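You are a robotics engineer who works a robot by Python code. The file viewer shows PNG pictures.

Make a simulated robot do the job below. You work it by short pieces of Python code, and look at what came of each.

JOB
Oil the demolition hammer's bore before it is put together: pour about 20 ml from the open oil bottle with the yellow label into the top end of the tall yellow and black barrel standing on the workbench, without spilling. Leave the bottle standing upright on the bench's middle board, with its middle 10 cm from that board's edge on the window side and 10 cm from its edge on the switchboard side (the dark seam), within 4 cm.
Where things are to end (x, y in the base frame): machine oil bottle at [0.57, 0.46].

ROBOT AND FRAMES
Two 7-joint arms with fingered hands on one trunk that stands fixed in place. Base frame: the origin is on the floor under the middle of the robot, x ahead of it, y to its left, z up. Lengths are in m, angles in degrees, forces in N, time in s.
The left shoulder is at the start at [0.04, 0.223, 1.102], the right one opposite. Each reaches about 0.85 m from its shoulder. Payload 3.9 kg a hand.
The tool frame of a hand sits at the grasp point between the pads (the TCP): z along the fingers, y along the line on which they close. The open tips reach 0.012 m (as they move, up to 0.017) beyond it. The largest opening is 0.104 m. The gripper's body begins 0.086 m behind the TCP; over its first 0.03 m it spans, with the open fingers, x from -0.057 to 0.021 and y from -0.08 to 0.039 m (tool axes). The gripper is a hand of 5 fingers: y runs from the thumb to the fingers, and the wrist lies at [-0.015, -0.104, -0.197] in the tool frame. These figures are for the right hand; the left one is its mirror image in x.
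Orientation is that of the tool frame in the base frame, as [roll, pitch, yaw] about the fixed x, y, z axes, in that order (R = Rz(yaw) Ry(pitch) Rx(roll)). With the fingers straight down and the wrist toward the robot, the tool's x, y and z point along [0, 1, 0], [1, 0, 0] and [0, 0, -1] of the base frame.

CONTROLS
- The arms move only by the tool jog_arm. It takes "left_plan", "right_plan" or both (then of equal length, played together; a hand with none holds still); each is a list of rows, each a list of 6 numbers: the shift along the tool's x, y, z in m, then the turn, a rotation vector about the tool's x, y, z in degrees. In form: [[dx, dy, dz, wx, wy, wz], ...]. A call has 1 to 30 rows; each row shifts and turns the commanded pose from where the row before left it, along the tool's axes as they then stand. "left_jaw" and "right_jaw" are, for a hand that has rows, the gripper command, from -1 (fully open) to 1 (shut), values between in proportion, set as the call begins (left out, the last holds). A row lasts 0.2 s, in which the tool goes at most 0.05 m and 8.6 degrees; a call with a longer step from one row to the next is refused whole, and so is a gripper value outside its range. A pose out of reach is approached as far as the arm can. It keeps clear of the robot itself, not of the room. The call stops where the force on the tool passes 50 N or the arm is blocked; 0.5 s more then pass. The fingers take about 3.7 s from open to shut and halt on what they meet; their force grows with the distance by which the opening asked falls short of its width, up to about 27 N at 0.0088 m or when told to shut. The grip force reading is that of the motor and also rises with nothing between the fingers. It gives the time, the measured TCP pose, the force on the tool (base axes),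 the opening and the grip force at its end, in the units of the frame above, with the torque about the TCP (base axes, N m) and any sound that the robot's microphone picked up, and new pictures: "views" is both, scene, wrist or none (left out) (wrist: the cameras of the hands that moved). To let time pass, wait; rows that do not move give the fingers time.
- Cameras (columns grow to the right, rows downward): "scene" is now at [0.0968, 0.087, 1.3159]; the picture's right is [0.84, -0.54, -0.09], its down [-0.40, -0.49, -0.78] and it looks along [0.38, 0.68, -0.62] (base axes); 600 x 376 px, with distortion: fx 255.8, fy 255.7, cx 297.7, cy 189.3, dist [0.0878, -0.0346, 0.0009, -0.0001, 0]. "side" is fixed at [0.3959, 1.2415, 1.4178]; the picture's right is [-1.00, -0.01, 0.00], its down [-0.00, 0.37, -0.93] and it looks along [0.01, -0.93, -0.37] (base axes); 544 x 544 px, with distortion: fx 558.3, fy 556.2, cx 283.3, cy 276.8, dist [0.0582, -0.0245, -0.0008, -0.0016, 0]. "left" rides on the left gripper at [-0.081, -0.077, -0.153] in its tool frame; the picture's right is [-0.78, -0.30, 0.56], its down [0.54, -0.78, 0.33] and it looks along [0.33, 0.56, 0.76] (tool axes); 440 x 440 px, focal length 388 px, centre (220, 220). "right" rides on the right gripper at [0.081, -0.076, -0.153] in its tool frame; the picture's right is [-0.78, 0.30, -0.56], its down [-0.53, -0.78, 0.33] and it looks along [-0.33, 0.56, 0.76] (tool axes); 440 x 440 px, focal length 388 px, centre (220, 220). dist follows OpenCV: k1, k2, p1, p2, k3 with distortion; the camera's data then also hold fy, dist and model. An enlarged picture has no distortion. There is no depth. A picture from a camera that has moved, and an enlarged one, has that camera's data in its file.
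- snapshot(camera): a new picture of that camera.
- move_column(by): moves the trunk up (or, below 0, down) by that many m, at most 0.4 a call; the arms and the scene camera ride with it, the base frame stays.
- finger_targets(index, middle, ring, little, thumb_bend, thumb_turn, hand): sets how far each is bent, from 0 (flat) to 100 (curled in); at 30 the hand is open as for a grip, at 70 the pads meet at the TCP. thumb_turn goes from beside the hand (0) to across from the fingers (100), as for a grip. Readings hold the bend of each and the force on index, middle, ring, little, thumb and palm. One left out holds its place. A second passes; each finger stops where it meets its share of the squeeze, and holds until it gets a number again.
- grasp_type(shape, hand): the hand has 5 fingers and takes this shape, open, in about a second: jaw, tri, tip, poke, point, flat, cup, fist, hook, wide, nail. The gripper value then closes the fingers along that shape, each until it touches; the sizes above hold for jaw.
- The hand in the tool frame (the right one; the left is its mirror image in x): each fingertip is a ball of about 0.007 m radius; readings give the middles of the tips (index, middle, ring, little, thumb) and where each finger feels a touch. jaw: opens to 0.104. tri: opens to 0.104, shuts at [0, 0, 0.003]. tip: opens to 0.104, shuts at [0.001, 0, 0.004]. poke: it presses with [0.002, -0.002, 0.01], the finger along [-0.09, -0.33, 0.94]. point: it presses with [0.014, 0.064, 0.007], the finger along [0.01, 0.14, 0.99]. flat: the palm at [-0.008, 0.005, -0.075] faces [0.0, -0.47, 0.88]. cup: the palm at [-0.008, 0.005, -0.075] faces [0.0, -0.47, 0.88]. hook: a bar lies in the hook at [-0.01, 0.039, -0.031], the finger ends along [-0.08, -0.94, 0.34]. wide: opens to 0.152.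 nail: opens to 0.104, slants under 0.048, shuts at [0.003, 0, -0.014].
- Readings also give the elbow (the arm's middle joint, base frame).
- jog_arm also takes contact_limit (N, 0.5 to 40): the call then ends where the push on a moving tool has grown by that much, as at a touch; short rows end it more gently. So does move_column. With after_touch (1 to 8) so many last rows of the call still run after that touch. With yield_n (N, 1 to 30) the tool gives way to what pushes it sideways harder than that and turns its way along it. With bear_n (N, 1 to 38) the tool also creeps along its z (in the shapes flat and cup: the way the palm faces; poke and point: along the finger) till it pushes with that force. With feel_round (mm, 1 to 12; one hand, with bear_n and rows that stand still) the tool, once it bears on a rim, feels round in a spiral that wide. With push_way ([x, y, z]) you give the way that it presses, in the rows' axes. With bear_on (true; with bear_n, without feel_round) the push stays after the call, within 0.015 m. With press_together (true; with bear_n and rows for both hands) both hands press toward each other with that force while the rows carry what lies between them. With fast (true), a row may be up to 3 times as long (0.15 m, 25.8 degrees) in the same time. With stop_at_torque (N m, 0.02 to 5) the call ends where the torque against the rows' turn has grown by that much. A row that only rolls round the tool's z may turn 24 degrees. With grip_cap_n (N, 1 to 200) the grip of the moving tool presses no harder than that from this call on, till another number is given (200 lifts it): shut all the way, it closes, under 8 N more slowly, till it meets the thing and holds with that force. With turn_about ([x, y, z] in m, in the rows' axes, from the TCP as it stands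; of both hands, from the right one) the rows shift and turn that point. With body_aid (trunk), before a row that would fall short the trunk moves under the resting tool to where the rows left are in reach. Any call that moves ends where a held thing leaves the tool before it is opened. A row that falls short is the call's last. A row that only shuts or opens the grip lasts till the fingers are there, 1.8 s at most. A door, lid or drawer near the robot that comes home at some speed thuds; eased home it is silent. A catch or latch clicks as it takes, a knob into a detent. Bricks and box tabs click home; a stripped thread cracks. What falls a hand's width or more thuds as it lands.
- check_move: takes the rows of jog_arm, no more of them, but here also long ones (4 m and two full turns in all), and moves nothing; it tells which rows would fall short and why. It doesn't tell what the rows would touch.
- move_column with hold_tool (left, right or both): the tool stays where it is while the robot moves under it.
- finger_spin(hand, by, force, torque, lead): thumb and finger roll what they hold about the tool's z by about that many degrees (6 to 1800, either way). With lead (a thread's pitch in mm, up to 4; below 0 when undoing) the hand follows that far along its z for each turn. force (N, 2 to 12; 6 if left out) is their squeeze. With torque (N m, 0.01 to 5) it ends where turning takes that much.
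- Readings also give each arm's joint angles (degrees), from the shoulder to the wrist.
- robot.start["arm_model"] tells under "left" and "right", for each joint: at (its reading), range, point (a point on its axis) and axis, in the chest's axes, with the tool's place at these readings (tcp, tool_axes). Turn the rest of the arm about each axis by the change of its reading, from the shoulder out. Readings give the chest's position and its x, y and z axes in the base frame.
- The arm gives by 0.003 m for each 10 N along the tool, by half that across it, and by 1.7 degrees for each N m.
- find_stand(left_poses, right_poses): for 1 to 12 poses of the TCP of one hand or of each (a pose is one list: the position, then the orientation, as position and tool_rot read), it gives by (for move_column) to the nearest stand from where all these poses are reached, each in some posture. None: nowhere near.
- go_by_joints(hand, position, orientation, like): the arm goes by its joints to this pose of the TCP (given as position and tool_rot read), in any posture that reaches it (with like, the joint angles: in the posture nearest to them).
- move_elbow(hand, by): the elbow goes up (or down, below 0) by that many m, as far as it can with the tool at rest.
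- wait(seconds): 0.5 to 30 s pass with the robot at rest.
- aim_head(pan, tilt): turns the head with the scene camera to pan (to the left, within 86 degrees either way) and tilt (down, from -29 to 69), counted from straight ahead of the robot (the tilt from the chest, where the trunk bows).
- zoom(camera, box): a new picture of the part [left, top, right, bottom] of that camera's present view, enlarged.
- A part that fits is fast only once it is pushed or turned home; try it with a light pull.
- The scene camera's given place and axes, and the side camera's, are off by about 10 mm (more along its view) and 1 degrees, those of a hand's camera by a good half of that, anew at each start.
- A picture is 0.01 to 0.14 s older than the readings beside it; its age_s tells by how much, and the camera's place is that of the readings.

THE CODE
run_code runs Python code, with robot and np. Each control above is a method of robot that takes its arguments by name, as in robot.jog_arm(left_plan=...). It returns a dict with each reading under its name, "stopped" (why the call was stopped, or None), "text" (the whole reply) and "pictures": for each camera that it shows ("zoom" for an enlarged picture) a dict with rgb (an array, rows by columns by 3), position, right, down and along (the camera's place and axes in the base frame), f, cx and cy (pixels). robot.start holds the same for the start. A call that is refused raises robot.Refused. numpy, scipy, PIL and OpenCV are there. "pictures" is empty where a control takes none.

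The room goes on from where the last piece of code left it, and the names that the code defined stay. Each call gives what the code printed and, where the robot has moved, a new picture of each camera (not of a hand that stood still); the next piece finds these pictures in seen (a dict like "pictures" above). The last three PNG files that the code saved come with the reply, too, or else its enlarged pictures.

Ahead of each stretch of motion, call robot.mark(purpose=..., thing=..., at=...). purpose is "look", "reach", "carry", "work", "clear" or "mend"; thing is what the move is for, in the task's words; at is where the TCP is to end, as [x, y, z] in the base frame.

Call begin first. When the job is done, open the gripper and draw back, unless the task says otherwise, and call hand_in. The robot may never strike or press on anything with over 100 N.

Request:
begin()

```text
The code runs in /workdir/runs/start0.
time: 0.0
left_position: [0.3063, 0.4302, 1.3508]
left_tool_rot: [-180.0, 0.0, 90.1]
left_force: [0.3, -0.2, -0.9]
left_ft_torque: [0.01, 0.03, 0.0]
left_opening: 0.1034
left_grip_force: 0.0
left_shape: jaw
left_bend: [30.0, 30.0, 30.0, 30.0, 30.0, 97.0]
left_finger forces: [0.0, 0.0, 0.0, 0.0, 0.0, 0.0]
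left_fingertips: [[-0.0054, 0.0584, 0.0026], [0.0105, 0.0585, 0.0044], [0.0272, 0.0598, -0.0004], [0.042, 0.0566, -0.0189], [0.0, -0.0586, 0.0028]]
left_joint angles: [18.8, 129.7, 33.1, 75.1, 124.2, -100.9, 8.1]
left_elbow: [0.0076, 0.4689, 1.3188]
right_position: [0.3667, 0.0351, 1.3873]
right_tool_rot: [-179.9, 0.0, 90.1]
right_force: [-1.1, 0.8, -0.4]
right_ft_torque: [-0.03, -0.04, 0.02]
right_opening: 0.1039
right_grip_force: 0.1
right_shape: jaw
right_bend: [30.0, 30.0, 30.0, 30.0, 30.0, 97.0]
right_finger forces: [0.0, 0.0, 0.1, 0.0, 0.0, 0.1]
right_fingertips: [[0.0057, 0.0578, 0.0032], [-0.0112, 0.0586, 0.0043], [-0.0284, 0.0592, 0.0], [-0.0431, 0.0573, -0.019], [0.0002, -0.0583, 0.0022]]
right_joint angles: [154.4, -0.1, -75.3, 52.5, -80.7, 114.1, -122.6]
right_elbow: [0.2078, -0.2016, 1.3823]
trunk travel left (down, up): [-0.221, 0.17]
chest position: [-0.0007, 0.0014, 1.1052]
chest axes: [[0.9946, 0.0002, -0.1042], [-0.0004, 1.0, -0.0021], [0.1042, 0.0021, 0.9946]]
head pan, tilt: [57.2, 35.3]
at 0 s; pictures: scene, right, left, side
```

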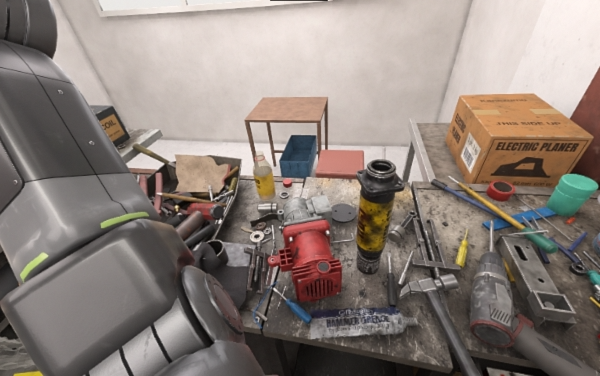

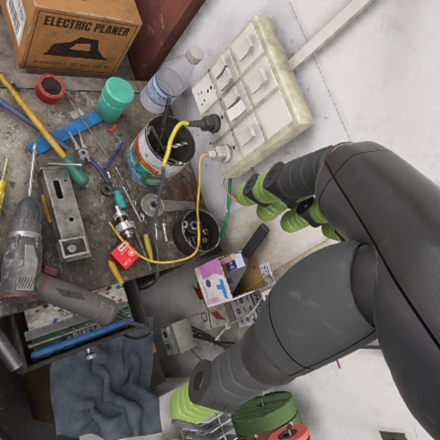

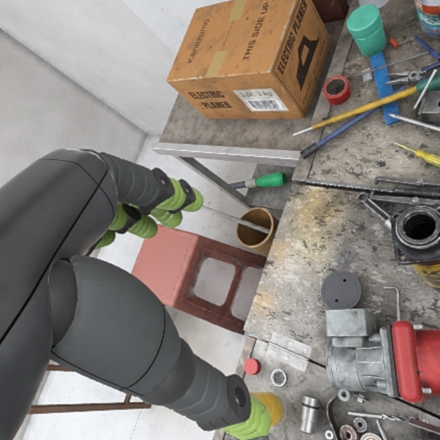

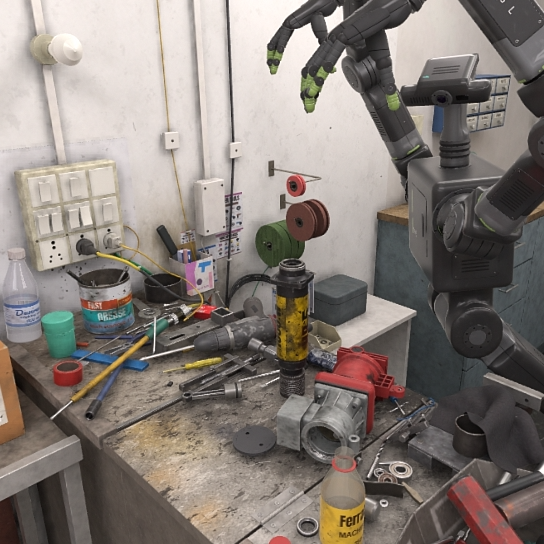

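```python
print(robot.start.keys())
for k,v in robot.start['pictures'].items():
    print(k,{a:(b if a!='rgb' else b.shape) for a,b in v.items()})
print(robot.start['arm_model'])
from PIL import Image
Z={}
def zoom(cam,box,name):
    r=robot.zoom(camera=cam,box=box); p=r['pictures']['zoom']; Z[name]=p
    Image.fromarray(p['rgb']).save(name+'.png'); print(name,{a:(b if a!='rgb' else b.shape) for a,b in p.items()}); return p
zoom('scene',[220,130,420,330],'s1')
zoom('side',[240,380,404,544],'d1')
zoom('side',[210,240,380,410],'d2')
```

```text
dict_keys(['stopped', 'text', 'time', 'left_position', 'left_tool_rot', 'left_force', 'left_ft_torque', 'left_opening', 'left_grip_force', 'left_shape', 'left_bend', 'left_finger forces', 'left_fingertips', 'left_joint angles', 'left_elbow', 'right_position', 'right_tool_rot', 'right_force', 'right_ft_torque', 'right_opening', 'right_grip_force', 'right_shape', 'right_bend', 'right_finger forces', 'right_fingertips', 'right_joint angles', 'right_elbow', 'trunk travel left (down, up)', 'chest position', 'chest axes', 'head pan, tilt', 'pictures', 'arm_model'])
scene {'position': array([0.0968, 0.087 , 1.3159]), 'right': array([ 0.836 , -0.5419, -0.0864]), 'down': array([-0.3963, -0.4873, -0.7781]), 'along': array([ 0.3796,  0.6848, -0.6221]), 'f': 255.8, 'cx': 297.7, 'cy': 189.3, 'fy': 255.7, 'dist': array([ 0.0878, -0.0346,  0.0009, -0.0001,  0.    ]), 'model': 'radial', 'age_s': 0.026, 'rgb': (376, 600, 3)}
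right {'position': array([0.2899, 0.1174, 1.5395]), 'right': array([ 0.2984, -0.7751,  0.5568]), 'down': array([-0.7764, -0.5365, -0.3308]), 'along': array([ 0.5551, -0.3337, -0.7619]), 'f': 388.4, 'cx': 220.0, 'cy': 220.0, 'age_s': 0.028, 'rgb': (440, 440, 3)}
left {'position': array([0.2298, 0.3497, 1.5029]), 'right': array([-0.2958, -0.7763, -0.5566]), 'down': array([-0.7768,  0.5347, -0.3329]), 'along': array([ 0.556 ,  0.3339, -0.7612]), 'f': 388.4, 'cx': 220.0, 'cy': 220.0, 'age_s': 0.031, 'rgb': (440, 440, 3)}
side {'position': array([0.3959, 1.2415, 1.4178]), 'right': array([-1.    , -0.0094,  0.    ]), 'down': array([-0.0035,  0.3681, -0.9298]), 'along': array([ 0.0088, -0.9298, -0.3681]), 'f': 558.3, 'cx': 283.3, 'cy': 276.8, 'fy': 556.2, 'dist': array([ 0.0582, -0.0245, -0.0008, -0.0016,  0.    ]), 'model': 'radial', 'age_s': 0.073, 'rgb': (544, 544, 3)}
{'left': {'at': [18.8, 129.72, 33.11, 75.06, 124.19, -100.9, 8.11], 'range': [[-66.0, 170.0], [-23.0, 147.0], [-147.0, 147.0], [2.0, 144.0], [-164.0, 164.0], [-115.0, 115.0], [-172.0, 172.0]], 'point': [[0.0402, 0.1512, 0.0009], [0.0402, 0.2207, 0.0011], [0.0199, 0.2962, 0.0607], [-0.0141, 0.4653, 0.2131], [0.0349, 0.4684, 0.2989], [0.1546, 0.4395, 0.4635], [0.1921, 0.4396, 0.4233]], 'axis': [[0.0002, -1.0, -0.0021], [0.9468, -0.0005, 0.322], [0.2059, -0.7679, -0.6065], [0.7245, 0.5363, -0.433], [-0.5825, 0.1405, -0.8006], [-0.1024, -0.9898, -0.0993], [-0.6817, -0.0029, 0.7316]], 'slides': [False, False, False, False, False, False, False], 'tcp': [0.2791, 0.4251, 0.2782], 'tool_axes': [[-0.0008, 1.0, 0.0032], [0.9946, 0.0005, 0.1041], [0.1041, 0.0032, -0.9946]]}, 'right': {'at': [154.38, -0.07, -75.26, 52.49, -80.71, 114.09, -122.61], 'range': [[-66.0, 170.0], [-23.0, 147.0], [-147.0, 147.0], [2.0, 144.0], [-164.0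, 164.0], [-115.0, 115.0], [-172.0, 172.0]], 'point': [[0.0402, -0.1558, 0.0003], [0.0403, -0.2254, 0.0002], [0.0828, -0.2254, 0.0888], [0.1774, -0.2062, 0.2977], [0.1949, -0.1438, 0.3723], [0.2115, 0.0138, 0.5033], [0.249, 0.014, 0.4631]], 'axis': [[0.0002, -1.0, -0.0021], [0.9016, 0.0011, -0.4327], [0.4327, -0.0006, 0.9016], [-0.8717, -0.2554, 0.4182], [0.081, 0.7666, 0.637], [-0.6176, 0.5402, -0.5716], [0.6811, 0.004, -0.7321]], 'slides': [False, False, False, False, False, False, False], 'tcp': [0.3358, 0.0297, 0.318], 'tool_axes': [[-0.0016, 1.0, 0.004], [0.9946, 0.0012, 0.1034], [0.1034, 0.0041, -0.9946]]}}
s1 {'position': array([0.0968, 0.087 , 1.3159]), 'right': array([ 0.836 , -0.5419, -0.0864]), 'down': array([-0.3963, -0.4873, -0.7781]), 'along': array([ 0.3796,  0.6848, -0.6221]), 'f': 490.4, 'cx': 258.6, 'cy': 113.0, 'age_s': 0.026, 'rgb': (377, 600, 3)}
d1 {'position': array([0.3959, 1.2415, 1.4178]), 'right': array([-1.    , -0.0094,  0.    ]), 'down': array([-0.0035,  0.3681, -0.9298]), 'along': array([ 0.0088, -0.9298, -0.3681]), 'f': 1857.1, 'cx': 143.5, 'cy': -341.1, 'age_s': 0.073, 'rgb': (544, 544, 3)}
d2 {'position': array([0.3959, 1.2415, 1.4178]), 'right': array([-1.    , -0.0094,  0.    ]), 'down': array([-0.0035,  0.3681, -0.9298]), 'along': array([ 0.0088, -0.9298, -0.3681]), 'f': 1784.2, 'cx': 234.5, 'cy': 117.8, 'age_s': 0.073, 'rgb': (544, 544, 3)}
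at 0 s; pictures: s1.png, d1.png, d2.png
```

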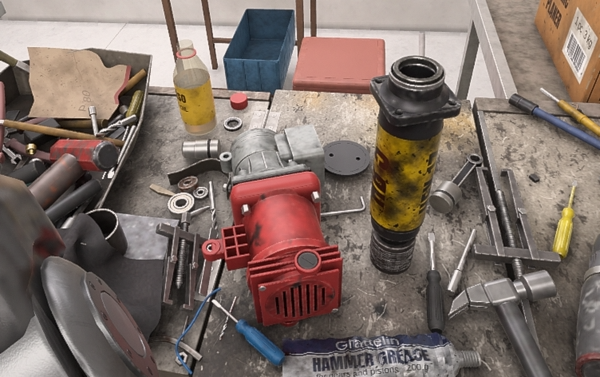

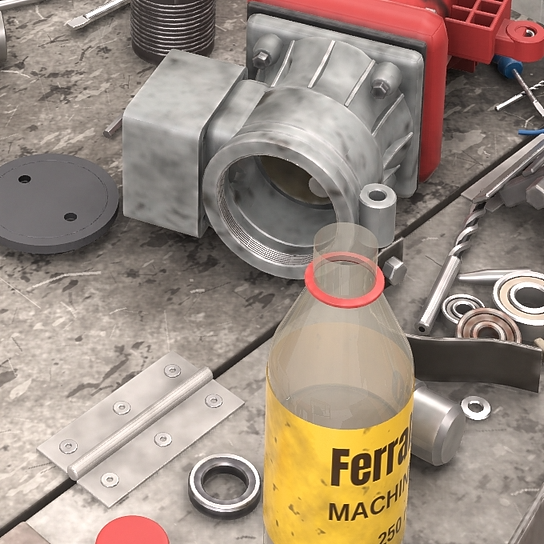

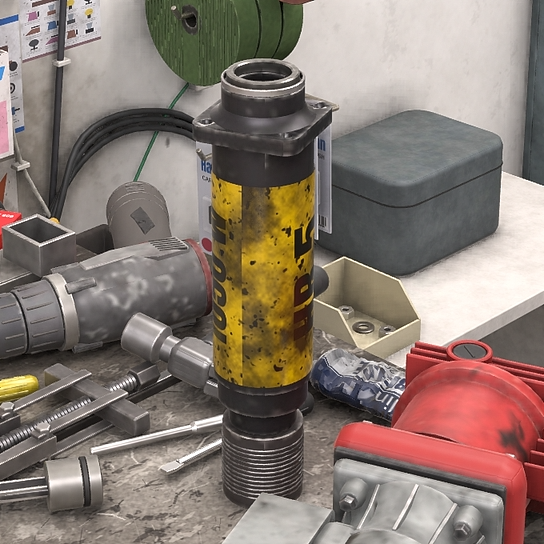

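```python
zoom('scene',[220,145,320,207],'s2')
zoom('scene',[335,150,435,212],'s3')
zoom('side',[305,440,395,530],'d3')
```

```text
s2 {'position': array([0.0968, 0.087 , 1.3159]), 'right': array([ 0.836 , -0.5419, -0.0864]), 'down': array([-0.3963, -0.4873, -0.7781]), 'along': array([ 0.3796,  0.6848, -0.6221]), 'f': 1544.8, 'cx': 465.5, 'cy': 268.3, 'age_s': 0.026, 'rgb': (377, 600, 3)}
s3 {'position': array([0.0968, 0.087 , 1.3159]), 'right': array([ 0.836 , -0.5419, -0.0864]), 'down': array([-0.3963, -0.4873, -0.7781]), 'along': array([ 0.3796,  0.6848, -0.6221]), 'f': 1558.5, 'cx': -222.7, 'cy': 238.5, 'age_s': 0.026, 'rgb': (377, 600, 3)}
d3 {'position': array([0.3959, 1.2415, 1.4178]), 'right': array([-1.    , -0.0094,  0.    ]), 'down': array([-0.0035,  0.3681, -0.9298]), 'along': array([ 0.0088, -0.9298, -0.3681]), 'f': 3390.7, 'cx': -131.5, 'cy': -987.3, 'age_s': 0.073, 'rgb': (544, 544, 3)}
at 0 s; pictures: s2.png, s3.png, d3.png
```

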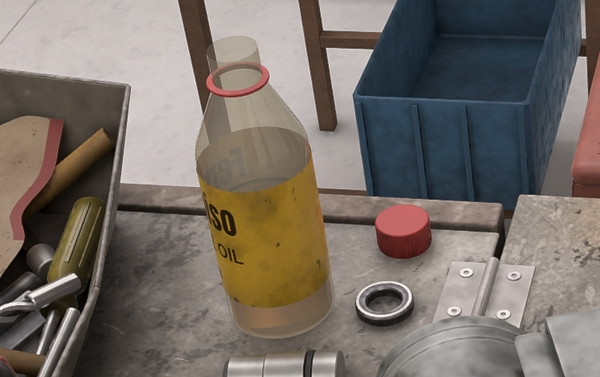

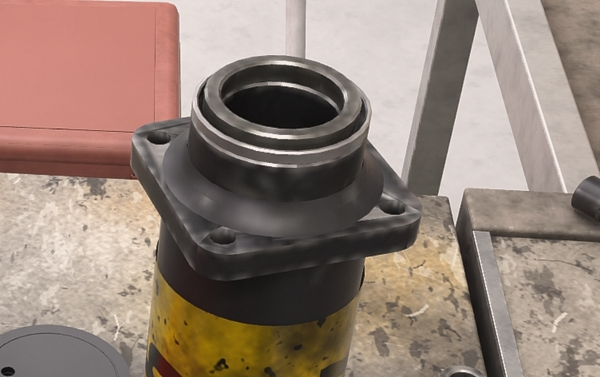

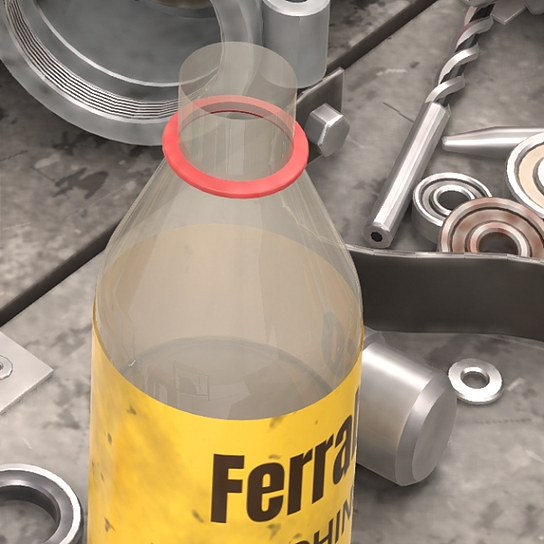

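```python
zoom('left',[350,180,440,270],'l1')
zoom('left',[210,330,320,440],'l2')
zoom('side',[247,240,337,330],'d4')
```

```text
l1 {'position': array([0.2298, 0.3497, 1.5029]), 'right': array([-0.2958, -0.7763, -0.5566]), 'down': array([-0.7768,  0.5347, -0.3329]), 'along': array([ 0.556 ,  0.3339, -0.7612]), 'f': 1899.0, 'cx': -635.6, 'cy': 195.6, 'age_s': 0.031, 'rgb': (440, 440, 3)}
l2 {'position': array([0.2298, 0.3497, 1.5029]), 'right': array([-0.2958, -0.7763, -0.5566]), 'down': array([-0.7768,  0.5347, -0.3329]), 'along': array([ 0.556 ,  0.3339, -0.7612]), 'f': 1553.8, 'cx': 40.0, 'cy': -440.0, 'age_s': 0.031, 'rgb': (440, 440, 3)}
d4 {'position': array([0.3959, 1.2415, 1.4178]), 'right': array([-1.    , -0.0094,  0.    ]), 'down': array([-0.0035,  0.3681, -0.9298]), 'along': array([ 0.0088, -0.9298, -0.3681]), 'f': 3362.9, 'cx': 219.4, 'cy': 222.1, 'age_s': 0.073, 'rgb': (544, 544, 3)}
at 0 s; pictures: l1.png, l2.png, d4.png
```

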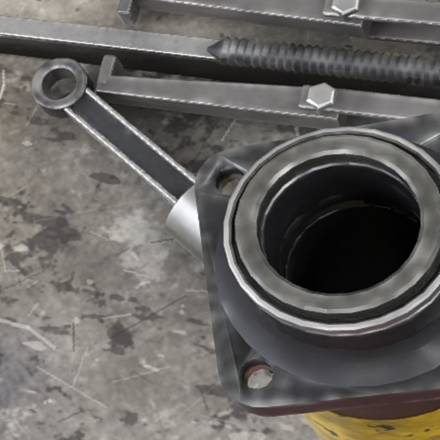

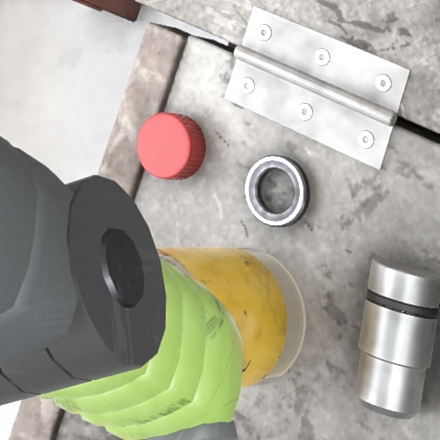

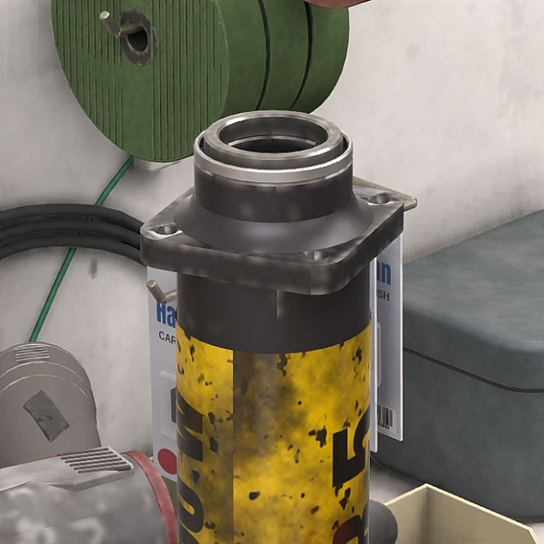

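```python
import cv2
def ray(p,u,v):
    if 'dist' in p:
        K=np.array([[p['f'],0,p['cx']],[0,p.get('fy',p['f']),p['cy']],[0,0,1]])
        x,y=cv2.undistortPoints(np.array([[[u,v]]],float),K,np.array(p['dist']))[0,0]
    else: x=(u-p['cx'])/p['f']; y=(v-p['cy'])/p['f']
    d=p['right']*x+p['down']*y+p['along']; return np.array(p['position']),d/np.linalg.norm(d)
def tri(*obs):
    A=np.zeros((3,3));b=np.zeros(3);rs=[]
    for n,u,v in obs:
        o,d=ray(Z[n] if isinstance(n,str) else n,u,v); M=np.eye(3)-np.outer(d,d);A+=M;b+=M@o;rs.append((o,M))
    X=np.linalg.solve(A,b)
    return X.round(4),[round(np.linalg.norm(M@(X-o))*1000,1) for o,M in rs]
def onz(n,u,v,z):
    o,d=ray(Z[n] if isinstance(n,str) else n,u,v); return (o+d*(z-o[2])/d[2]).round(4)
def proj(n,X):
    p=Z[n] if isinstance(n,str) else n
    q=np.array(X)-p['position']; c=np.array([q@p['right'],q@p['down'],q@p['along']])
    if 'dist' in p:
        K=np.array([[p['f'],0,p['cx']],[0,p.get('fy',p['f']),p['cy']],[0,0,1]])
        return cv2.projectPoints(c[None],np.zeros(3),np.zeros(3),K,np.array(p['dist']))[0][0,0]
    return np.array([p['cx']+p['f']*c[0]/c[2],p['cy']+p['f']*c[1]/c[2]])
for k,v in robot.start['pictures'].items(): Z[k+'0']=v
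print('barrel top',tri(('s3',283,95),('d4',273,134),('l1',340,222)))
print(tri(('s3',283,95),('d4',273,134)),tri(('d4',273,134),('l1',340,222)),tri(('s3',283,95),('l1',340,222)))
print('bottle top',tri(('s2',232,47),('d3',238,70)))
print('bottle ring',tri(('s2',237,79),('d3',235,146)))
print('cap',tri(('s2',403,219),('l2',164,146),('d1',131,535)))
print('seal',tri(('s2',384,300),('l2',275,190),('d1',224,481)))
print('hinge',tri(('s2',466,272),('l2',247,85),('d1',110,480)),tri(('s2',514,275),('l2',264,33),('d1',68,446)),tri(('s2',503,314),('l2',322,57),('d1',122,408)))
```

```text
barrel top (array([0.3881, 0.3225, 1.0767]), [np.float64(5.3), np.float64(4.7), np.float64(4.0)])
(array([0.3863, 0.3172, 1.0769]), [np.float64(3.7), np.float64(3.7)]) (array([0.388 , 0.3266, 1.0826]), [np.float64(1.1), np.float64(1.1)]) (array([0.393 , 0.3258, 1.0665]), [np.float64(0.1), np.float64(0.1)])
bottle top (array([0.3215, 0.68  , 0.9633]), [np.float64(4.8), np.float64(4.8)])
bottle ring (array([0.3214, 0.6815, 0.9454]), [np.float64(4.9), np.float64(4.9)])
cap (array([0.4019, 0.6904, 0.8248]), [np.float64(7.4), np.float64(4.1), np.float64(5.4)])
seal (array([0.3648, 0.6507, 0.813 ]), [np.float64(7.3), np.float64(4.6), np.float64(4.5)])
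hinge (array([0.4126, 0.647 , 0.8093]), [np.float64(7.0), np.float64(4.3), np.float64(4.3)]) (array([0.4308, 0.6289, 0.8095]), [np.float64(7.0), np.float64(4.1), np.float64(4.6)]) (array([0.4085, 0.6065, 0.8094]), [np.float64(6.9), np.float64(4.4), np.float64(4.3)])
at 0 s; pictures: none, as the robot has not moved
```

```python
def tiles(cam,W,H,nx,ny):
    out=[]
    for i in range(nx):
        for j in range(ny):
            b=[max(0,int(W*i/nx)-4),max(0,int(H*j/ny)-4),min(W,int(W*(i+1)/nx)+4),min(H,int(H*(j+1)/ny)+4)]
            out.append(robot.zoom(camera=cam,box=b)['pictures']['zoom'])
    return out
T={'scene':tiles('scene',600,376,4,4),'side':tiles('side',544,544,3,3),'left':tiles('left',440,440,3,3),'right':tiles('right',440,440,3,3)}
X0,X1,Y0,Y1=-0.05,0.95,-0.15,0.95
def ortho(ts,z,res=0.001):
    xs=np.arange(X1,X0,-res); ys=np.arange(Y1,Y0,-res)
    XX,YY=np.meshgrid(xs,ys,indexing='ij'); P=np.stack([XX,YY,np.full_like(XX,z)],-1)
    img=np.zeros(XX.shape+(3,),np.uint8)
    for p in ts:
        q=P-p['position']; a=q@p['along']
        u=(p['cx']+p['f']*(q@p['right'])/a).astype(np.float32); v=(p['cy']+p['f']*(q@p['down'])/a).astype(np.float32)
        h,w=p['rgb'].shape[:2]; m=(a>0)&(u>1)&(u<w-2)&(v>1)&(v<h-2)
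        img[m]=cv2.remap(p['rgb'],u-0.5,v-0.5,cv2.INTER_LINEAR)[m]
    return img
O={k:ortho(v,0.807) for k,v in T.items()}
def grid(im):
    im=im.copy()
    for x in np.arange(0,0.95,0.1):
        r=int((X1-x)*1000); cv2.line(im,(0,r),(im.shape[1],r),(0,255,255),1); cv2.putText(im,'x%.1f'%x,(2,r-2),0,0.5,(0,255,255),1)
    for y in np.arange(-0.1,0.95,0.1):
        c=int((Y1-y)*1000); cv2.line(im,(c,0),(c,im.shape[0]),(0,255,255),1); cv2.putText(im,'y%.1f'%y,(c+2,14),0,0.5,(0,255,255),1)
    cv2.circle(im,(int((Y1-0.46)*1000),int((X1-0.57)*1000)),29,(255,0,0),2)
    return im
for k in ['scene','side','left']: Image.fromarray(grid(O[k])).save('o_%s.png'%k)
```

```text
at 0 s; pictures: o_scene.png, o_side.png, o_left.png
```

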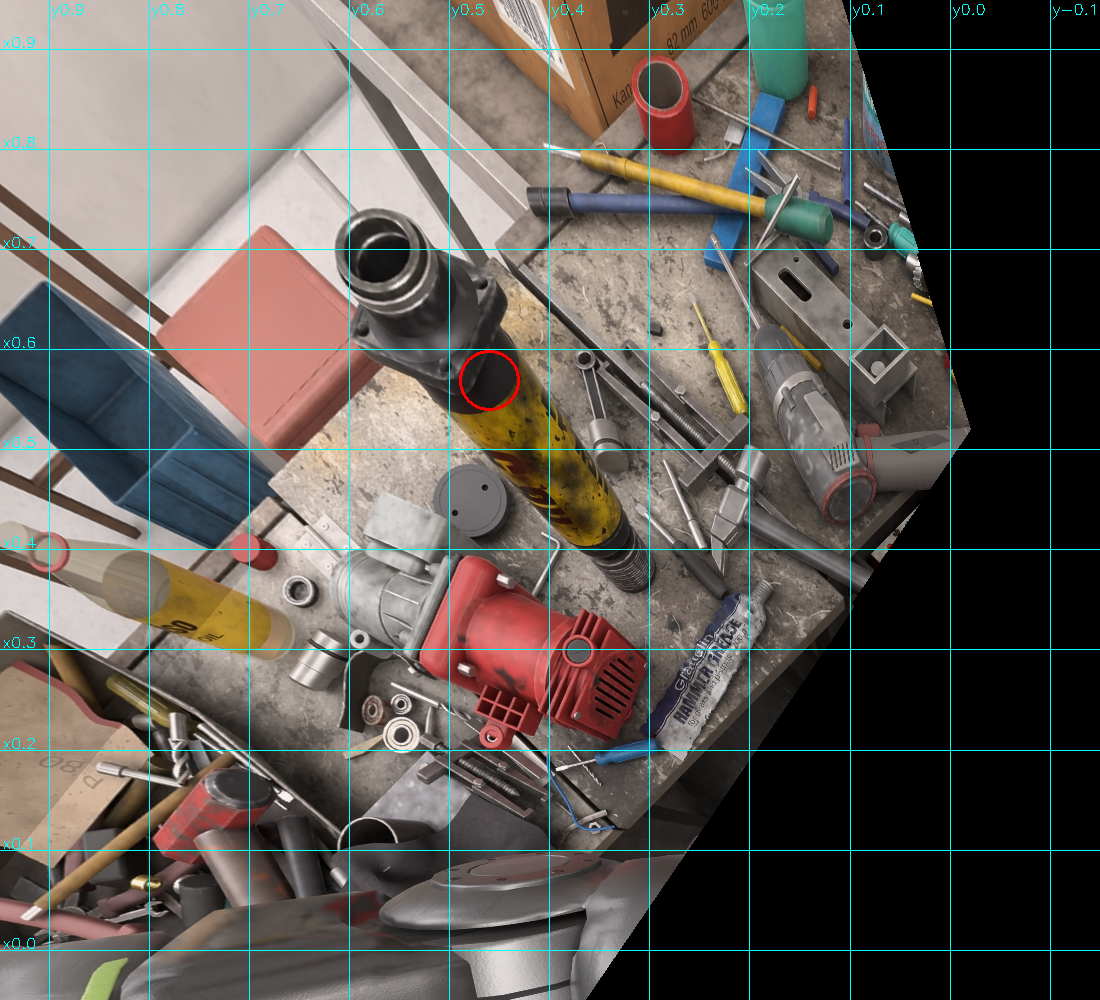

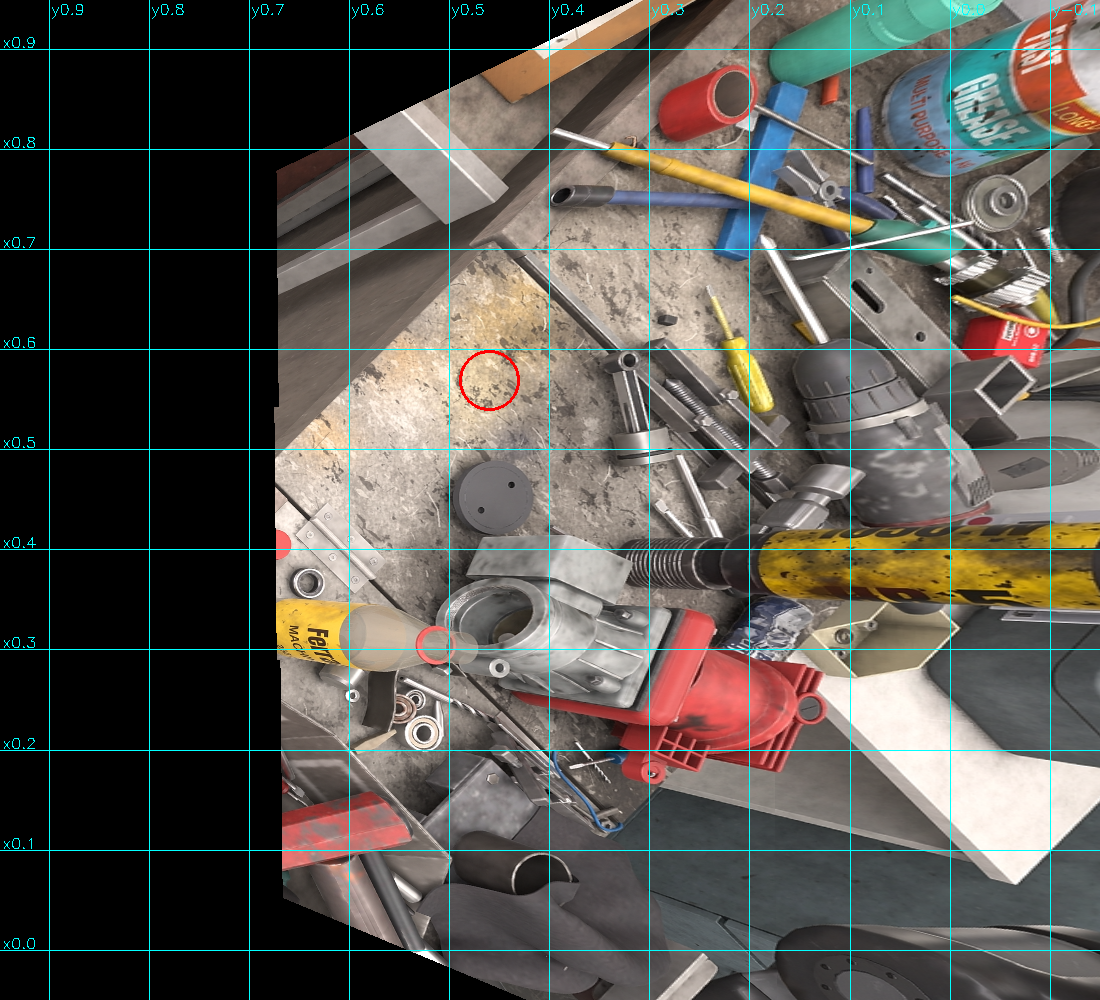

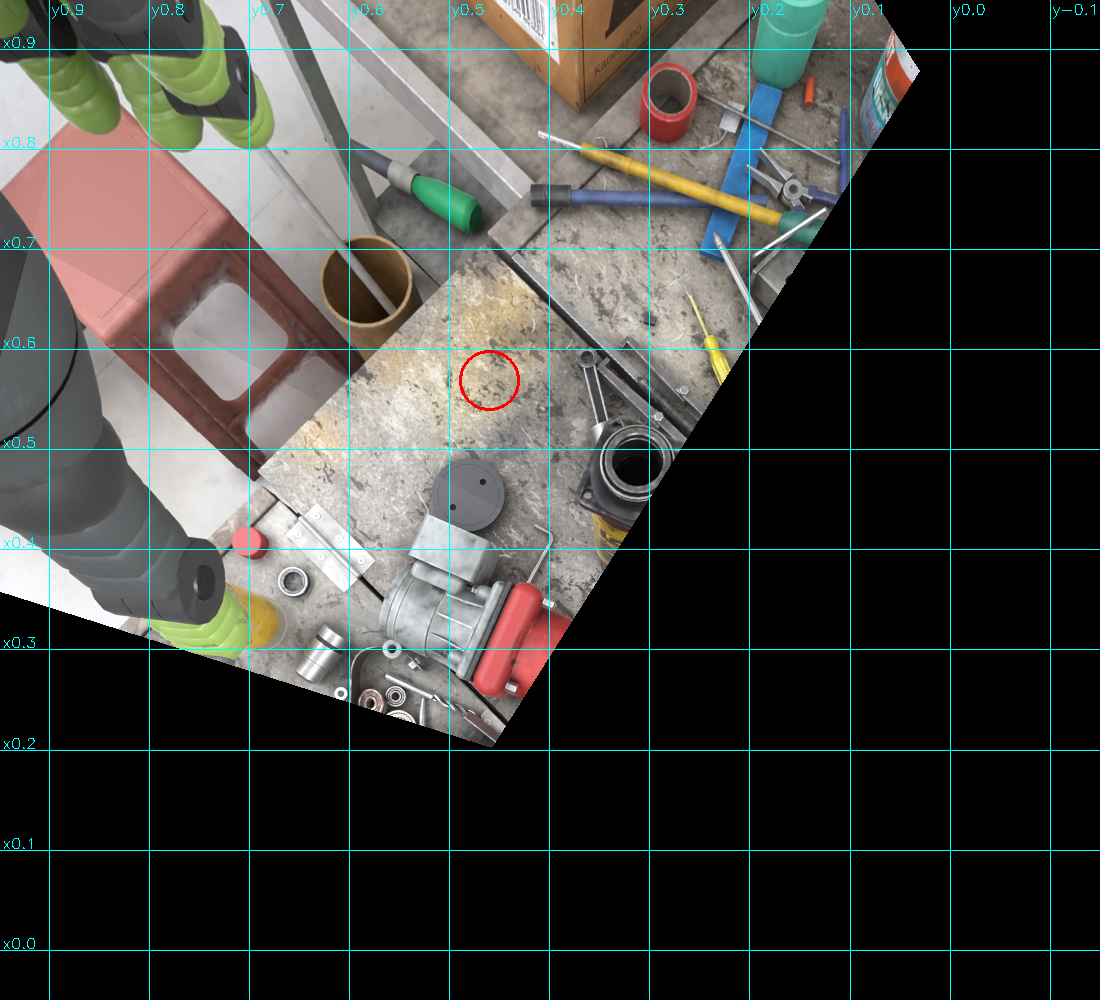

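```python
def prep(im):
    g=cv2.cvtColor(im,cv2.COLOR_RGB2GRAY).astype(np.float32)
    return cv2.GaussianBlur(g,(0,0),1.0)-cv2.GaussianBlur(g,(0,0),6)
G={k:prep(v) for k,v in O.items()}
def match(Ga,Gb,Oa,Ob,r,c,h=20,s=32):
    if r-h-s<0 or c-h-s<0 or r+h+s>=Ga.shape[0] or c+h+s>=Ga.shape[1]: return None
    if (Oa[r-h:r+h+1,c-h:c+h+1].sum(-1)==0).any(): return None
    t=Ga[r-h:r+h+1,c-h:c+h+1]; S=Gb[r-h-s:r+h+s+1,c-h-s:c+h+s+1]
    m=cv2.matchTemplate(S,t,cv2.TM_CCOEFF_NORMED); _,mx,_,(j,i)=cv2.minMaxLoc(m)
    if mx<0.68 or i in(0,2*s) or j in (0,2*s): return None
    m2=m.copy(); m2[max(0,i-4):i+5,max(0,j-4):j+5]=-1
    if m2.max()>mx-0.2: return None
    di=0.5*(m[i-1,j]-m[i+1,j])/(m[i-1,j]-2*m[i,j]+m[i+1,j]); dj=0.5*(m[i,j-1]-m[i,j+1])/(m[i,j-1]-2*m[i,j]+m[i,j+1])
    return r+i+di-s,c+j+dj-s,mx
M=[]
for a,b in [('left','scene'),('left','side'),('scene','side'),('right','scene'),('right','side'),('right','left')]:
    n=0
    for r in range(60,940,24):
        for c in range(60,1040,24):
            m=match(G[a],G[b],O[a],O[b],r,c)
            if m: M.append((a,np.array([X1-r/1000,Y1-c/1000,0.807]),b,np.array([X1-m[0]/1000,Y1-m[1]/1000,0.807]),m[2])); n+=1
    print(a,b,n)
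for m in M: print(m[0],m[2],m[1][:2].round(3),((m[3]-m[1])[:2]*1000).round(1),round(m[4],2))
Image.fromarray(grid(O['right'])).save('o_right.png')
zoom('side',[255,0,415,160],'d5')
```

```text
0.458] [  0.1 -10.9] 0.97
left side [0.506 0.434] [  0.2 -11.3] 0.97
left side [0.506 0.41 ] [ -0.2 -11.8] 0.98
left side [0.506 0.386] [ -0.1 -12.1] 0.99
left side [0.482 0.65 ] [ 0.8 -8.1] 0.97
left side [0.482 0.626] [ 0.8 -8.4] 0.95
left side [0.482 0.602] [ 0.4 -9. ] 0.97
left side [0.482 0.578] [ 0.4 -9.3] 0.96
left side [0.482 0.554] [ 0.3 -9.6] 0.94
left side [0.482 0.53 ] [ 0.1 -9.9] 0.81
left side [0.482 0.41 ] [ -0.3 -11.8] 0.98
left side [0.482 0.386] [ -0.2 -12. ] 0.81
left side [0.458 0.722] [31.2 -2. ] 1.0
left side [0.458 0.626] [ 0.2 -8.9] 0.84
left side [0.458 0.602] [ 0.3 -9.1] 0.98
left side [0.458 0.578] [ 0.3 -9.3] 0.98
left side [0.458 0.554] [ 0.1 -9.6] 0.97
left side [0.458 0.53 ] [-0.1 -9.9] 0.73
left side [0.458 0.482] [ -2.9 -28.6] 0.96
left side [0.458 0.41 ] [ -0.5 -12. ] 0.95
left side [0.434 0.602] [ 0.3 -9.3] 0.84
left side [0.434 0.578] [ 0.1 -9.3] 0.97
left side [0.434 0.554] [-0.1 -9.7] 0.92
left side [0.41  0.578] [ 0.2 -9.8] 0.9
left side [0.362 0.698] [20. 21.] 0.94
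scene side [0.89  0.482] [29.1 31. ] 1.0
scene side [0.842 0.698] [-22.  20.] 0.99
scene side [0.818 0.65 ] [23.  26.8] 0.79
scene side [0.818 0.122] [14.7 -9.7] 0.77
scene side [0.794 0.266] [14.1 -6.7] 0.78
scene side [0.77  0.698] [-24.7  20. ] 0.72
scene side [0.746 0.722] [-6. -4.] 0.91
scene side [0.722 0.722] [19.2 -4. ] 1.0
scene side [0.698 0.386] [13.5 -4. ] 0.76
scene side [0.698 0.362] [13.8 -4. ] 0.98
scene side [0.698 0.338] [13.3 -4.8] 0.96
scene side [0.698 0.314] [13.3 -5.3] 0.97
scene side [0.698 0.29 ] [12.9 -5.9] 0.98
scene side [0.698 0.266] [12.8 -6.1] 0.94
scene side [0.674 0.386] [13.4 -4. ] 0.95
scene side [0.674 0.362] [13.1 -4.1] 0.98
scene side [0.674 0.338] [12.8 -4.8] 0.98
scene side [0.674 0.314] [12.8 -5.1] 0.98
scene side [0.674 0.29 ] [12.4 -6. ] 0.97
scene side [0.674 0.266] [12.3 -6.2] 0.94
scene side [0.65  0.698] [-14.9  19. ] 0.86
scene side [0.65  0.362] [12.9 -4.2] 0.95
scene side [0.65  0.338] [12.2 -4.8] 0.97
scene side [0.65  0.314] [12.2 -5.2] 0.98
scene side [0.65 0.29] [11.7 -5.7] 0.98
scene side [0.626 0.41 ] [12.8 -3. ] 0.94
scene side [0.626 0.338] [11.9 -4.8] 0.9
scene side [0.626 0.314] [11.7 -5.3] 0.86
scene side [0.626 0.29 ] [11.2 -6.5] 0.81
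scene side [0.602 0.722] [-16.4  -4. ] 0.93
scene side [0.602 0.698] [-19.3  21. ] 0.96
scene side [0.602 0.41 ] [12.2 -3.2] 0.84
scene side [0.578 0.722] [ 5.1 -3.2] 0.89
scene side [0.578 0.698] [ 7.1 19.6] 0.85
scene side [0.554 0.578] [13.8  0.8] 0.88
scene side [0.554 0.554] [13. -0.] 0.74
scene side [0.53  0.602] [14.   1.6] 0.89
scene side [0.53  0.578] [12.9  0.4] 0.92
scene side [0.53  0.554] [12.6 -0.1] 0.94
scene side [0.506 0.698] [-16.  22.] 1.0
scene side [0.506 0.626] [13.9  1.9] 0.9
scene side [0.506 0.602] [12.8  0.8] 0.94
scene side [0.506 0.578] [12.1 -0.1] 0.97
scene side [0.506 0.554] [12.  -0.4] 0.96
scene side [0.506 0.53 ] [11.6 -0.8] 0.96
scene side [0.506 0.506] [11.3 -1.5] 0.84
scene side [0.482 0.626] [12.3  0.7] 0.93
scene side [0.482 0.602] [11.8  0.4] 0.96
scene side [0.482 0.578] [11.7 -0.1] 0.96
scene side [0.482 0.554] [11.4 -0.5] 0.92
scene side [0.482 0.53 ] [11.1 -0.9] 0.88
scene side [0.458 0.626] [12.   0.6] 0.95
scene side [0.458 0.602] [11.5  0.5] 0.95
scene side [0.458 0.578] [11.4 -0.2] 0.9
scene side [0.458 0.482] [  2.6 -26.7] 0.9
scene side [0.434 0.602] [11.2 -0.1] 0.73
scene side [0.434 0.578] [11.2 -0. ] 0.74
scene side [0.29  0.722] [-10.  -4.] 1.0
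scene side [0.242 0.722] [10.6 -5. ] 0.93
scene side [0.218 0.554] [  1.6 -22.5] 0.71
scene side [0.194 0.554] [  1.4 -22.9] 0.69
scene side [0.194 0.362] [  0.2 -12. ] 0.76
scene side [0.17  0.698] [-31.  15.] 0.98
scene side [0.146 0.362] [ 0.3 -7. ] 0.68
scene side [0.122 0.722] [19. -9.] 1.0
scene side [0.122 0.698] [19. 15.] 0.99
scene side [0.05  0.698] [-20.  14.] 0.99
scene side [0.026 0.674] [-23.1  20.5] 1.0
right scene [0.89  0.218] [-20.   14.2] 0.94
right scene [0.89  0.194] [-20.2  14.2] 0.95
right scene [0.89  0.146] [-15.1  14.8] 0.86
right scene [0.89  0.098] [-19.3  15.2] 0.73
right scene [0.89 0.05] [  7. -13.] 0.92
right scene [0.866 0.29 ] [ 4.2 19.5] 0.69
right scene [0.866 0.266] [ 3.6 18.9] 0.82
right scene [0.866 0.17 ] [-14.6  14. ] 0.74
right scene [0.866 0.146] [-15.   14.4] 0.86
right scene [0.866 0.122] [-18.   14.8] 0.9
right scene [0.866 0.098] [-18.4  14.6] 0.95
right scene [0.866 0.026] [-0.  1.] 0.83
right scene [0.842 0.266] [ 1.5 17.9] 0.9
right scene [0.842 0.17 ] [-12.3  13.4] 0.78
right scene [0.842 0.146] [-11.9  13.6] 0.78
right scene [0.842 0.122] [-18.1  14.3] 0.9
right scene [0.842 0.098] [-18.4  14.3] 0.96
right scene [0.842 0.026] [26.4  2. ] 0.78
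right scene [0.842 0.002] [ 2. 17.] 0.96
right scene [0.818 0.314] [-11.1   5.3] 0.74
right scene [0.818 0.242] [-18.4  13.3] 0.76
right scene [0.818 0.218] [-17.8  13.5] 0.9
right scene [0.818 0.194] [-17.7  14. ] 0.74
right scene [0.794 0.17 ] [-9.2 13.1] 0.81
right scene [0.794 0.074] [-13.8  13.1] 0.8
right scene [0.794 0.026] [-11. -24.] 0.81
right scene [0.77  0.098] [-11.1  12.8] 0.71
right scene [0.77  0.026] [ 24.9 -20. ] 1.0
right scene [0.722 0.05 ] [-9.8 13.8] 0.71
right scene [ 0.722 -0.022] [30.6 14. ] 0.9
right scene [0.698 0.05 ] [-9.6 13.3] 0.68
right scene [0.698 0.002] [-26. -30.] 0.73
right scene [0.674 0.17 ] [ 3.8 15.9] 0.85
right scene [0.674 0.05 ] [-14.8  11.9] 0.94
right scene [0.65  0.122] [ 2.9 14.1] 0.97
right scene [0.602 0.098] [ 3.2 13.3] 0.82
right scene [0.602 0.05 ] [19.4 13. ] 0.72
right scene [ 0.602 -0.022] [ 26.8 -20. ] 0.84
right scene [ 0.602 -0.07 ] [-20.  11.] 1.0
right scene [0.578 0.026] [18.9 12.4] 0.78
right scene [0.554 0.146] [15.6 14.6] 0.7
right scene [ 0.554 -0.046] [ 26.1 -11.9] 0.71
right scene [0.53  0.122] [17.7 14.2] 0.82
right scene [0.506 0.122] [17.6 13.8] 0.77
right scene [0.482 0.098] [18.1 12.6] 0.83
right scene [0.482 0.074] [17.5 12.3] 0.75
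right scene [ 0.482 -0.022] [-27.9 -28.6] 1.0
right side [0.842 0.098] [-3.7  4.8] 0.69
right side [0.77  0.146] [ -5.4 -22.7] 0.7
right left [0.89  0.266] [-1.1 11.6] 0.7
right left [0.89  0.218] [-6.6 19.1] 0.97
right left [0.89  0.194] [-6.4 18.9] 0.87
right left [0.89  0.098] [-5.8 18.3] 0.81
right left [0.866 0.266] [-2.2  9.8] 0.85
right left [0.866 0.218] [-5.  18.1] 0.7
right left [0.866 0.194] [-5.5 18. ] 0.8
right left [0.866 0.17 ] [-5.3 17.2] 0.86
right left [0.866 0.146] [-5.4 17. ] 0.91
right left [0.866 0.122] [-5.8 17.7] 0.91
right left [0.866 0.098] [-5.6 18.5] 0.93
right left [0.842 0.266] [-2.7  9.8] 0.89
right left [0.842 0.242] [-6. 13.] 0.72
right left [0.842 0.218] [-5.5 17.4] 0.83
right left [0.842 0.194] [-5.1 17.4] 0.88
right left [0.842 0.17 ] [-4.2 16.8] 0.91
right left [0.842 0.146] [-4.6 16.8] 0.86
right left [0.842 0.122] [-5.8 18. ] 0.93
right left [0.842 0.098] [-5.8 18.5] 0.91
right left [0.818 0.314] [-4.3 15.9] 0.92
right left [0.818 0.242] [-6.5 18.7] 0.91
right left [0.818 0.218] [-6.2 18.3] 0.96
right left [0.818 0.194] [-5.8 17.7] 0.88
right left [0.818 0.17 ] [-4.2 15.8] 0.76
right left [0.818 0.146] [-4.1 16.8] 0.85
right left [0.818 0.098] [-4.4 17.8] 0.69
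right left [0.794 0.218] [-6.2 18.1] 0.86
right left [0.794 0.194] [-3.3 15.4] 0.83
right left [0.794 0.17 ] [-3.9 14.1] 0.9
right left [0.794 0.146] [-4.  14.6] 0.78
right left [0.794 0.122] [-4.  17.2] 0.83
right left [0.794 0.026] [ 22.  -30.9] 0.81
right left [0.794 0.002] [27.6 -4.3] 0.82
right left [0.77 0.17] [-4.1 14.2] 0.84
right left [0.77  0.146] [-4.4 14.2] 0.88
right left [0.77  0.122] [-4.6 14.7] 0.83
right left [0.77 0.05] [ -0.7 -31. ] 0.83
right left [0.722 0.218] [-0.7 12.6] 0.83
right left [0.65  0.146] [ -9.9 -30.9] 0.89
right left [0.602 0.122] [-29.1  30. ] 0.99
right left [0.554 0.146] [28.1  3.1] 0.73
d5 {'position': array([0.3959, 1.2415, 1.4178]), 'right': array([-1.    , -0.0094,  0.    ]), 'down': array([-0.0035,  0.3681, -0.9298]), 'along': array([ 0.0088, -0.9298, -0.3681]), 'f': 1907.2, 'cx': 96.1, 'cy': 939.1, 'age_s': 0.073, 'rgb': (544, 544, 3)}
at 0 s; pictures: o_right.png, d5.png
```

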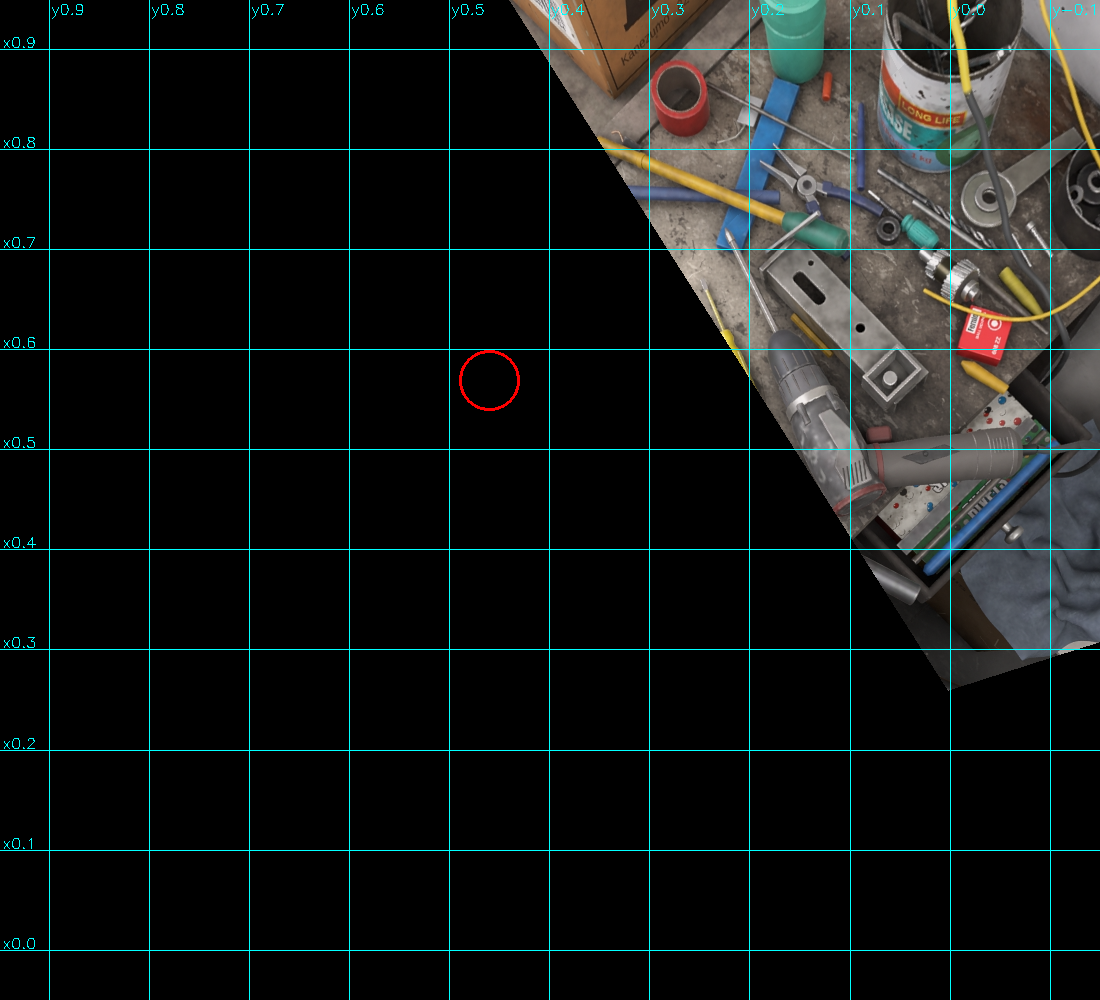

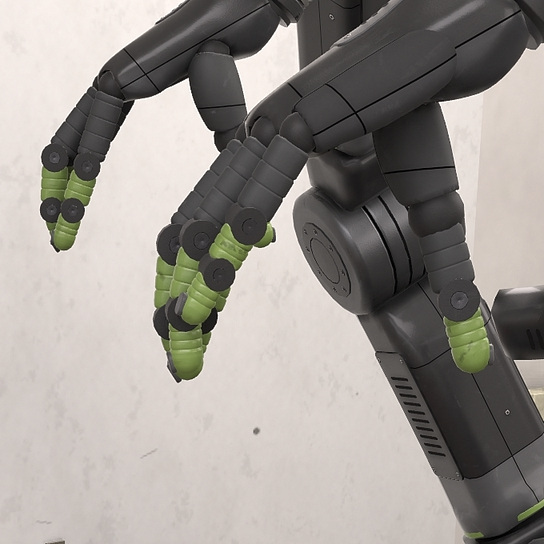

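```python
from scipy.spatial.transform import Rotation as Rot
from scipy.optimize import least_squares
def RM(rpy): return Rot.from_euler('xyz',rpy,degrees=True).as_matrix()
S=robot.start
def tips(r,h): return np.array(r[h+'_position'])+np.array(r[h+'_fingertips'])@RM(r[h+'_tool_rot']).T
for h in ['left','right']:
    for t in tips(S,h): print(h,t.round(3),proj('d5',t).round(1))
def valid(k,P):
    r=int((X1-P[0])*1000);c=int((Y1-P[1])*1000)
    return not (O[k][max(0,r-34):r+35,max(0,c-34):c+35].sum(-1)==0).any()
M2=[m for m in M if valid(m[0],m[1]) and valid(m[2],m[3]) and m[4]>0.85]
print(len(M2))
cams=['scene','side','left','right']
def camR(p):
    R=np.stack([p['right'],p['down'],p['along']],1); U,_,Vt=np.linalg.svd(R); return U@Vt
# an observation: (cam name, nominal position, nominal R, unit direction in camera axes)
def mkobs(cam,p,u,v):
    p=Z[p] if isinstance(p,str) else p
    o,d=ray(p,u,v); R=camR(p); return (cam,o,R,R.T@d)
def mkobsP(cam,P,p=None):
    p=p or Z[cam+'0']; d=P-p['position']; R=camR(p); return (cam,np.array(p['position']),R,R.T@d/np.linalg.norm(d))
def cray(ob,C):
    cam,o,R,d=ob; c=C[cam]; return o+R@c[:3], R@(Rot.from_rotvec(c[3:]).apply(d))
def ctri(obs,C):
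    A=np.zeros((3,3));b=np.zeros(3);rs=[]
    for ob in obs:
        o,d=cray(ob,C); Mm=np.eye(3)-np.outer(d,d);A+=Mm;b+=Mm@o;rs.append((o,Mm))
    X=np.linalg.solve(A,b); return X,np.concatenate([Mm@(X-o) for o,Mm in rs])
def onmid(P):
    s=(P[0]-P[1]); t=P[0]+P[1]
    return -0.17<s<0.21 and 0.88<t<1.12 and np.hypot(P[0]-0.45,P[1]-0.48)>0.065 and P[0]>0.45
PT=[([mkobsP(m[0],m[1]),mkobsP(m[2],m[3])],onmid(m[1])) for m in M2]
named={'barrel':[mkobs('scene','s3',283,95),mkobs('side','d4',273,134),mkobs('left','l1',341,223)],
'btop':[mkobs('scene','s2',232,47),mkobs('side','d3',238,72)],
'bring':[mkobs('scene','s2',237.5,79),mkobs('side','d3',235.5,147)],
'cap':[mkobs('scene','s2',403,219),mkobs('left','l2',164,146)],
'seal':[mkobs('scene','s2',384,300),mkobs('left','l2',275,190),mkobs('side','d1',224,481)],
'h1':[mkobs('scene','s2',466,272),mkobs('left','l2',247,85),mkobs('side','d1',110,480)],
'h2':[mkobs('scene','s2',514,275),mkobs('left','l2',264,33),mkobs('side','d1',68,446)],
'h3':[mkobs('scene','s2',503,314),mkobs('left','l2',322,57),mkobs('side','d1',122,408)]}
known=[(mkobs('side','d5',471,356),tips(S,'left')[4],0.0015),(mkobs('side','d5',186,363),tips(S,'left')[1],0.0015),(mkobs('side','d5',63,239),tips(S,'right')[0],0.002)]
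def unpack(x): return {c:x[6*i:6*i+6] for i,c in enumerate(cams)}
def res(x):
    C=unpack(x); r=[]
    for c in cams:
        k=1 if c in('scene','side') else 0.55
        r+=list(C[c][:3]/(np.array([0.006,0.006,0.01])*k))+list(C[c][3:]/(np.radians(0.6)*k))
    for obs,mid in PT[::2]:
        X,e=ctri(obs,C); r+=list(e/0.0006)
        if mid: r.append((X[2]-x[24])/0.001)
    for obs in named.values(): r+=list(ctri(obs,C)[1]/0.0004)
    for ob,P,s in known:
        o,d=cray(ob,C); q=P-o; r+=list((q-d*(q@d))/s)
    return np.array(r)
x=np.zeros(25);x[24]=0.807
sol=least_squares(res,x,loss='soft_l1',f_scale=1.5,x_scale=0.01,max_nfev=25); C=unpack(sol.x)
print('table',sol.x[24],'rms',np.sqrt(np.mean(sol.fun**2)))
for c in cams: print(c,(C[c][:3]*1000).round(1),np.degrees(C[c][3:]).round(2))
for k,v in named.items(): X,e=ctri(v,C); print(k,X.round(4),(np.abs(e).max()*1000).round(1))
print(sol.fun[-9:].round(1))
```

```text
left [0.365 0.425 1.348] [190.6 366. ]
left [0.365 0.441 1.346] [191.8 374.1]
left [0.366 0.458 1.351] [190.3 365.4]
left [0.363 0.472 1.37 ] [201.  318.7]
left [0.248 0.43  1.348] [477.7 367.9]
right [0.424 0.041 1.384] [ 66.9 245.5]
right [0.425 0.024 1.383] [ 66.2 246.6]
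right [0.426 0.007 1.387] [ 65.8 238.2]
right [ 0.424 -0.008  1.406] [ 69.2 204.5]
right [0.308 0.035 1.385] [262.5 243.1]
210
table 0.8035880536835873 rms 0.15919338300799513
scene [-3.5 -1.   0.4] [0.24 0.71 0.04]
side [ 3.9  2.6 -2.9] [-0.15 -0.18  0.21]
left [ 3.  -2.2 -6.2] [0.1  0.08 0.11]
right [-2.9 -0.4 -5.8] [ 0.   -0.4   0.02]
barrel [0.3882 0.3197 1.075 ] 0.1
btop [0.3253 0.6854 0.9618] 0.0
bring [0.3253 0.6866 0.9439] 0.0
cap [0.4049 0.6919 0.8204] 0.3
seal [0.3675 0.6513 0.8094] 0.3
h1 [0.4157 0.6472 0.8058] 0.2
h2 [0.4339 0.629  0.8059] 0.2
h3 [0.4115 0.6065 0.8057] 0.1
[-0.2  0.  -0.1 -0.1  0.  -0.2 -0.4 -0.   0.5]
at 0 s; pictures: none, as the robot has not moved
```

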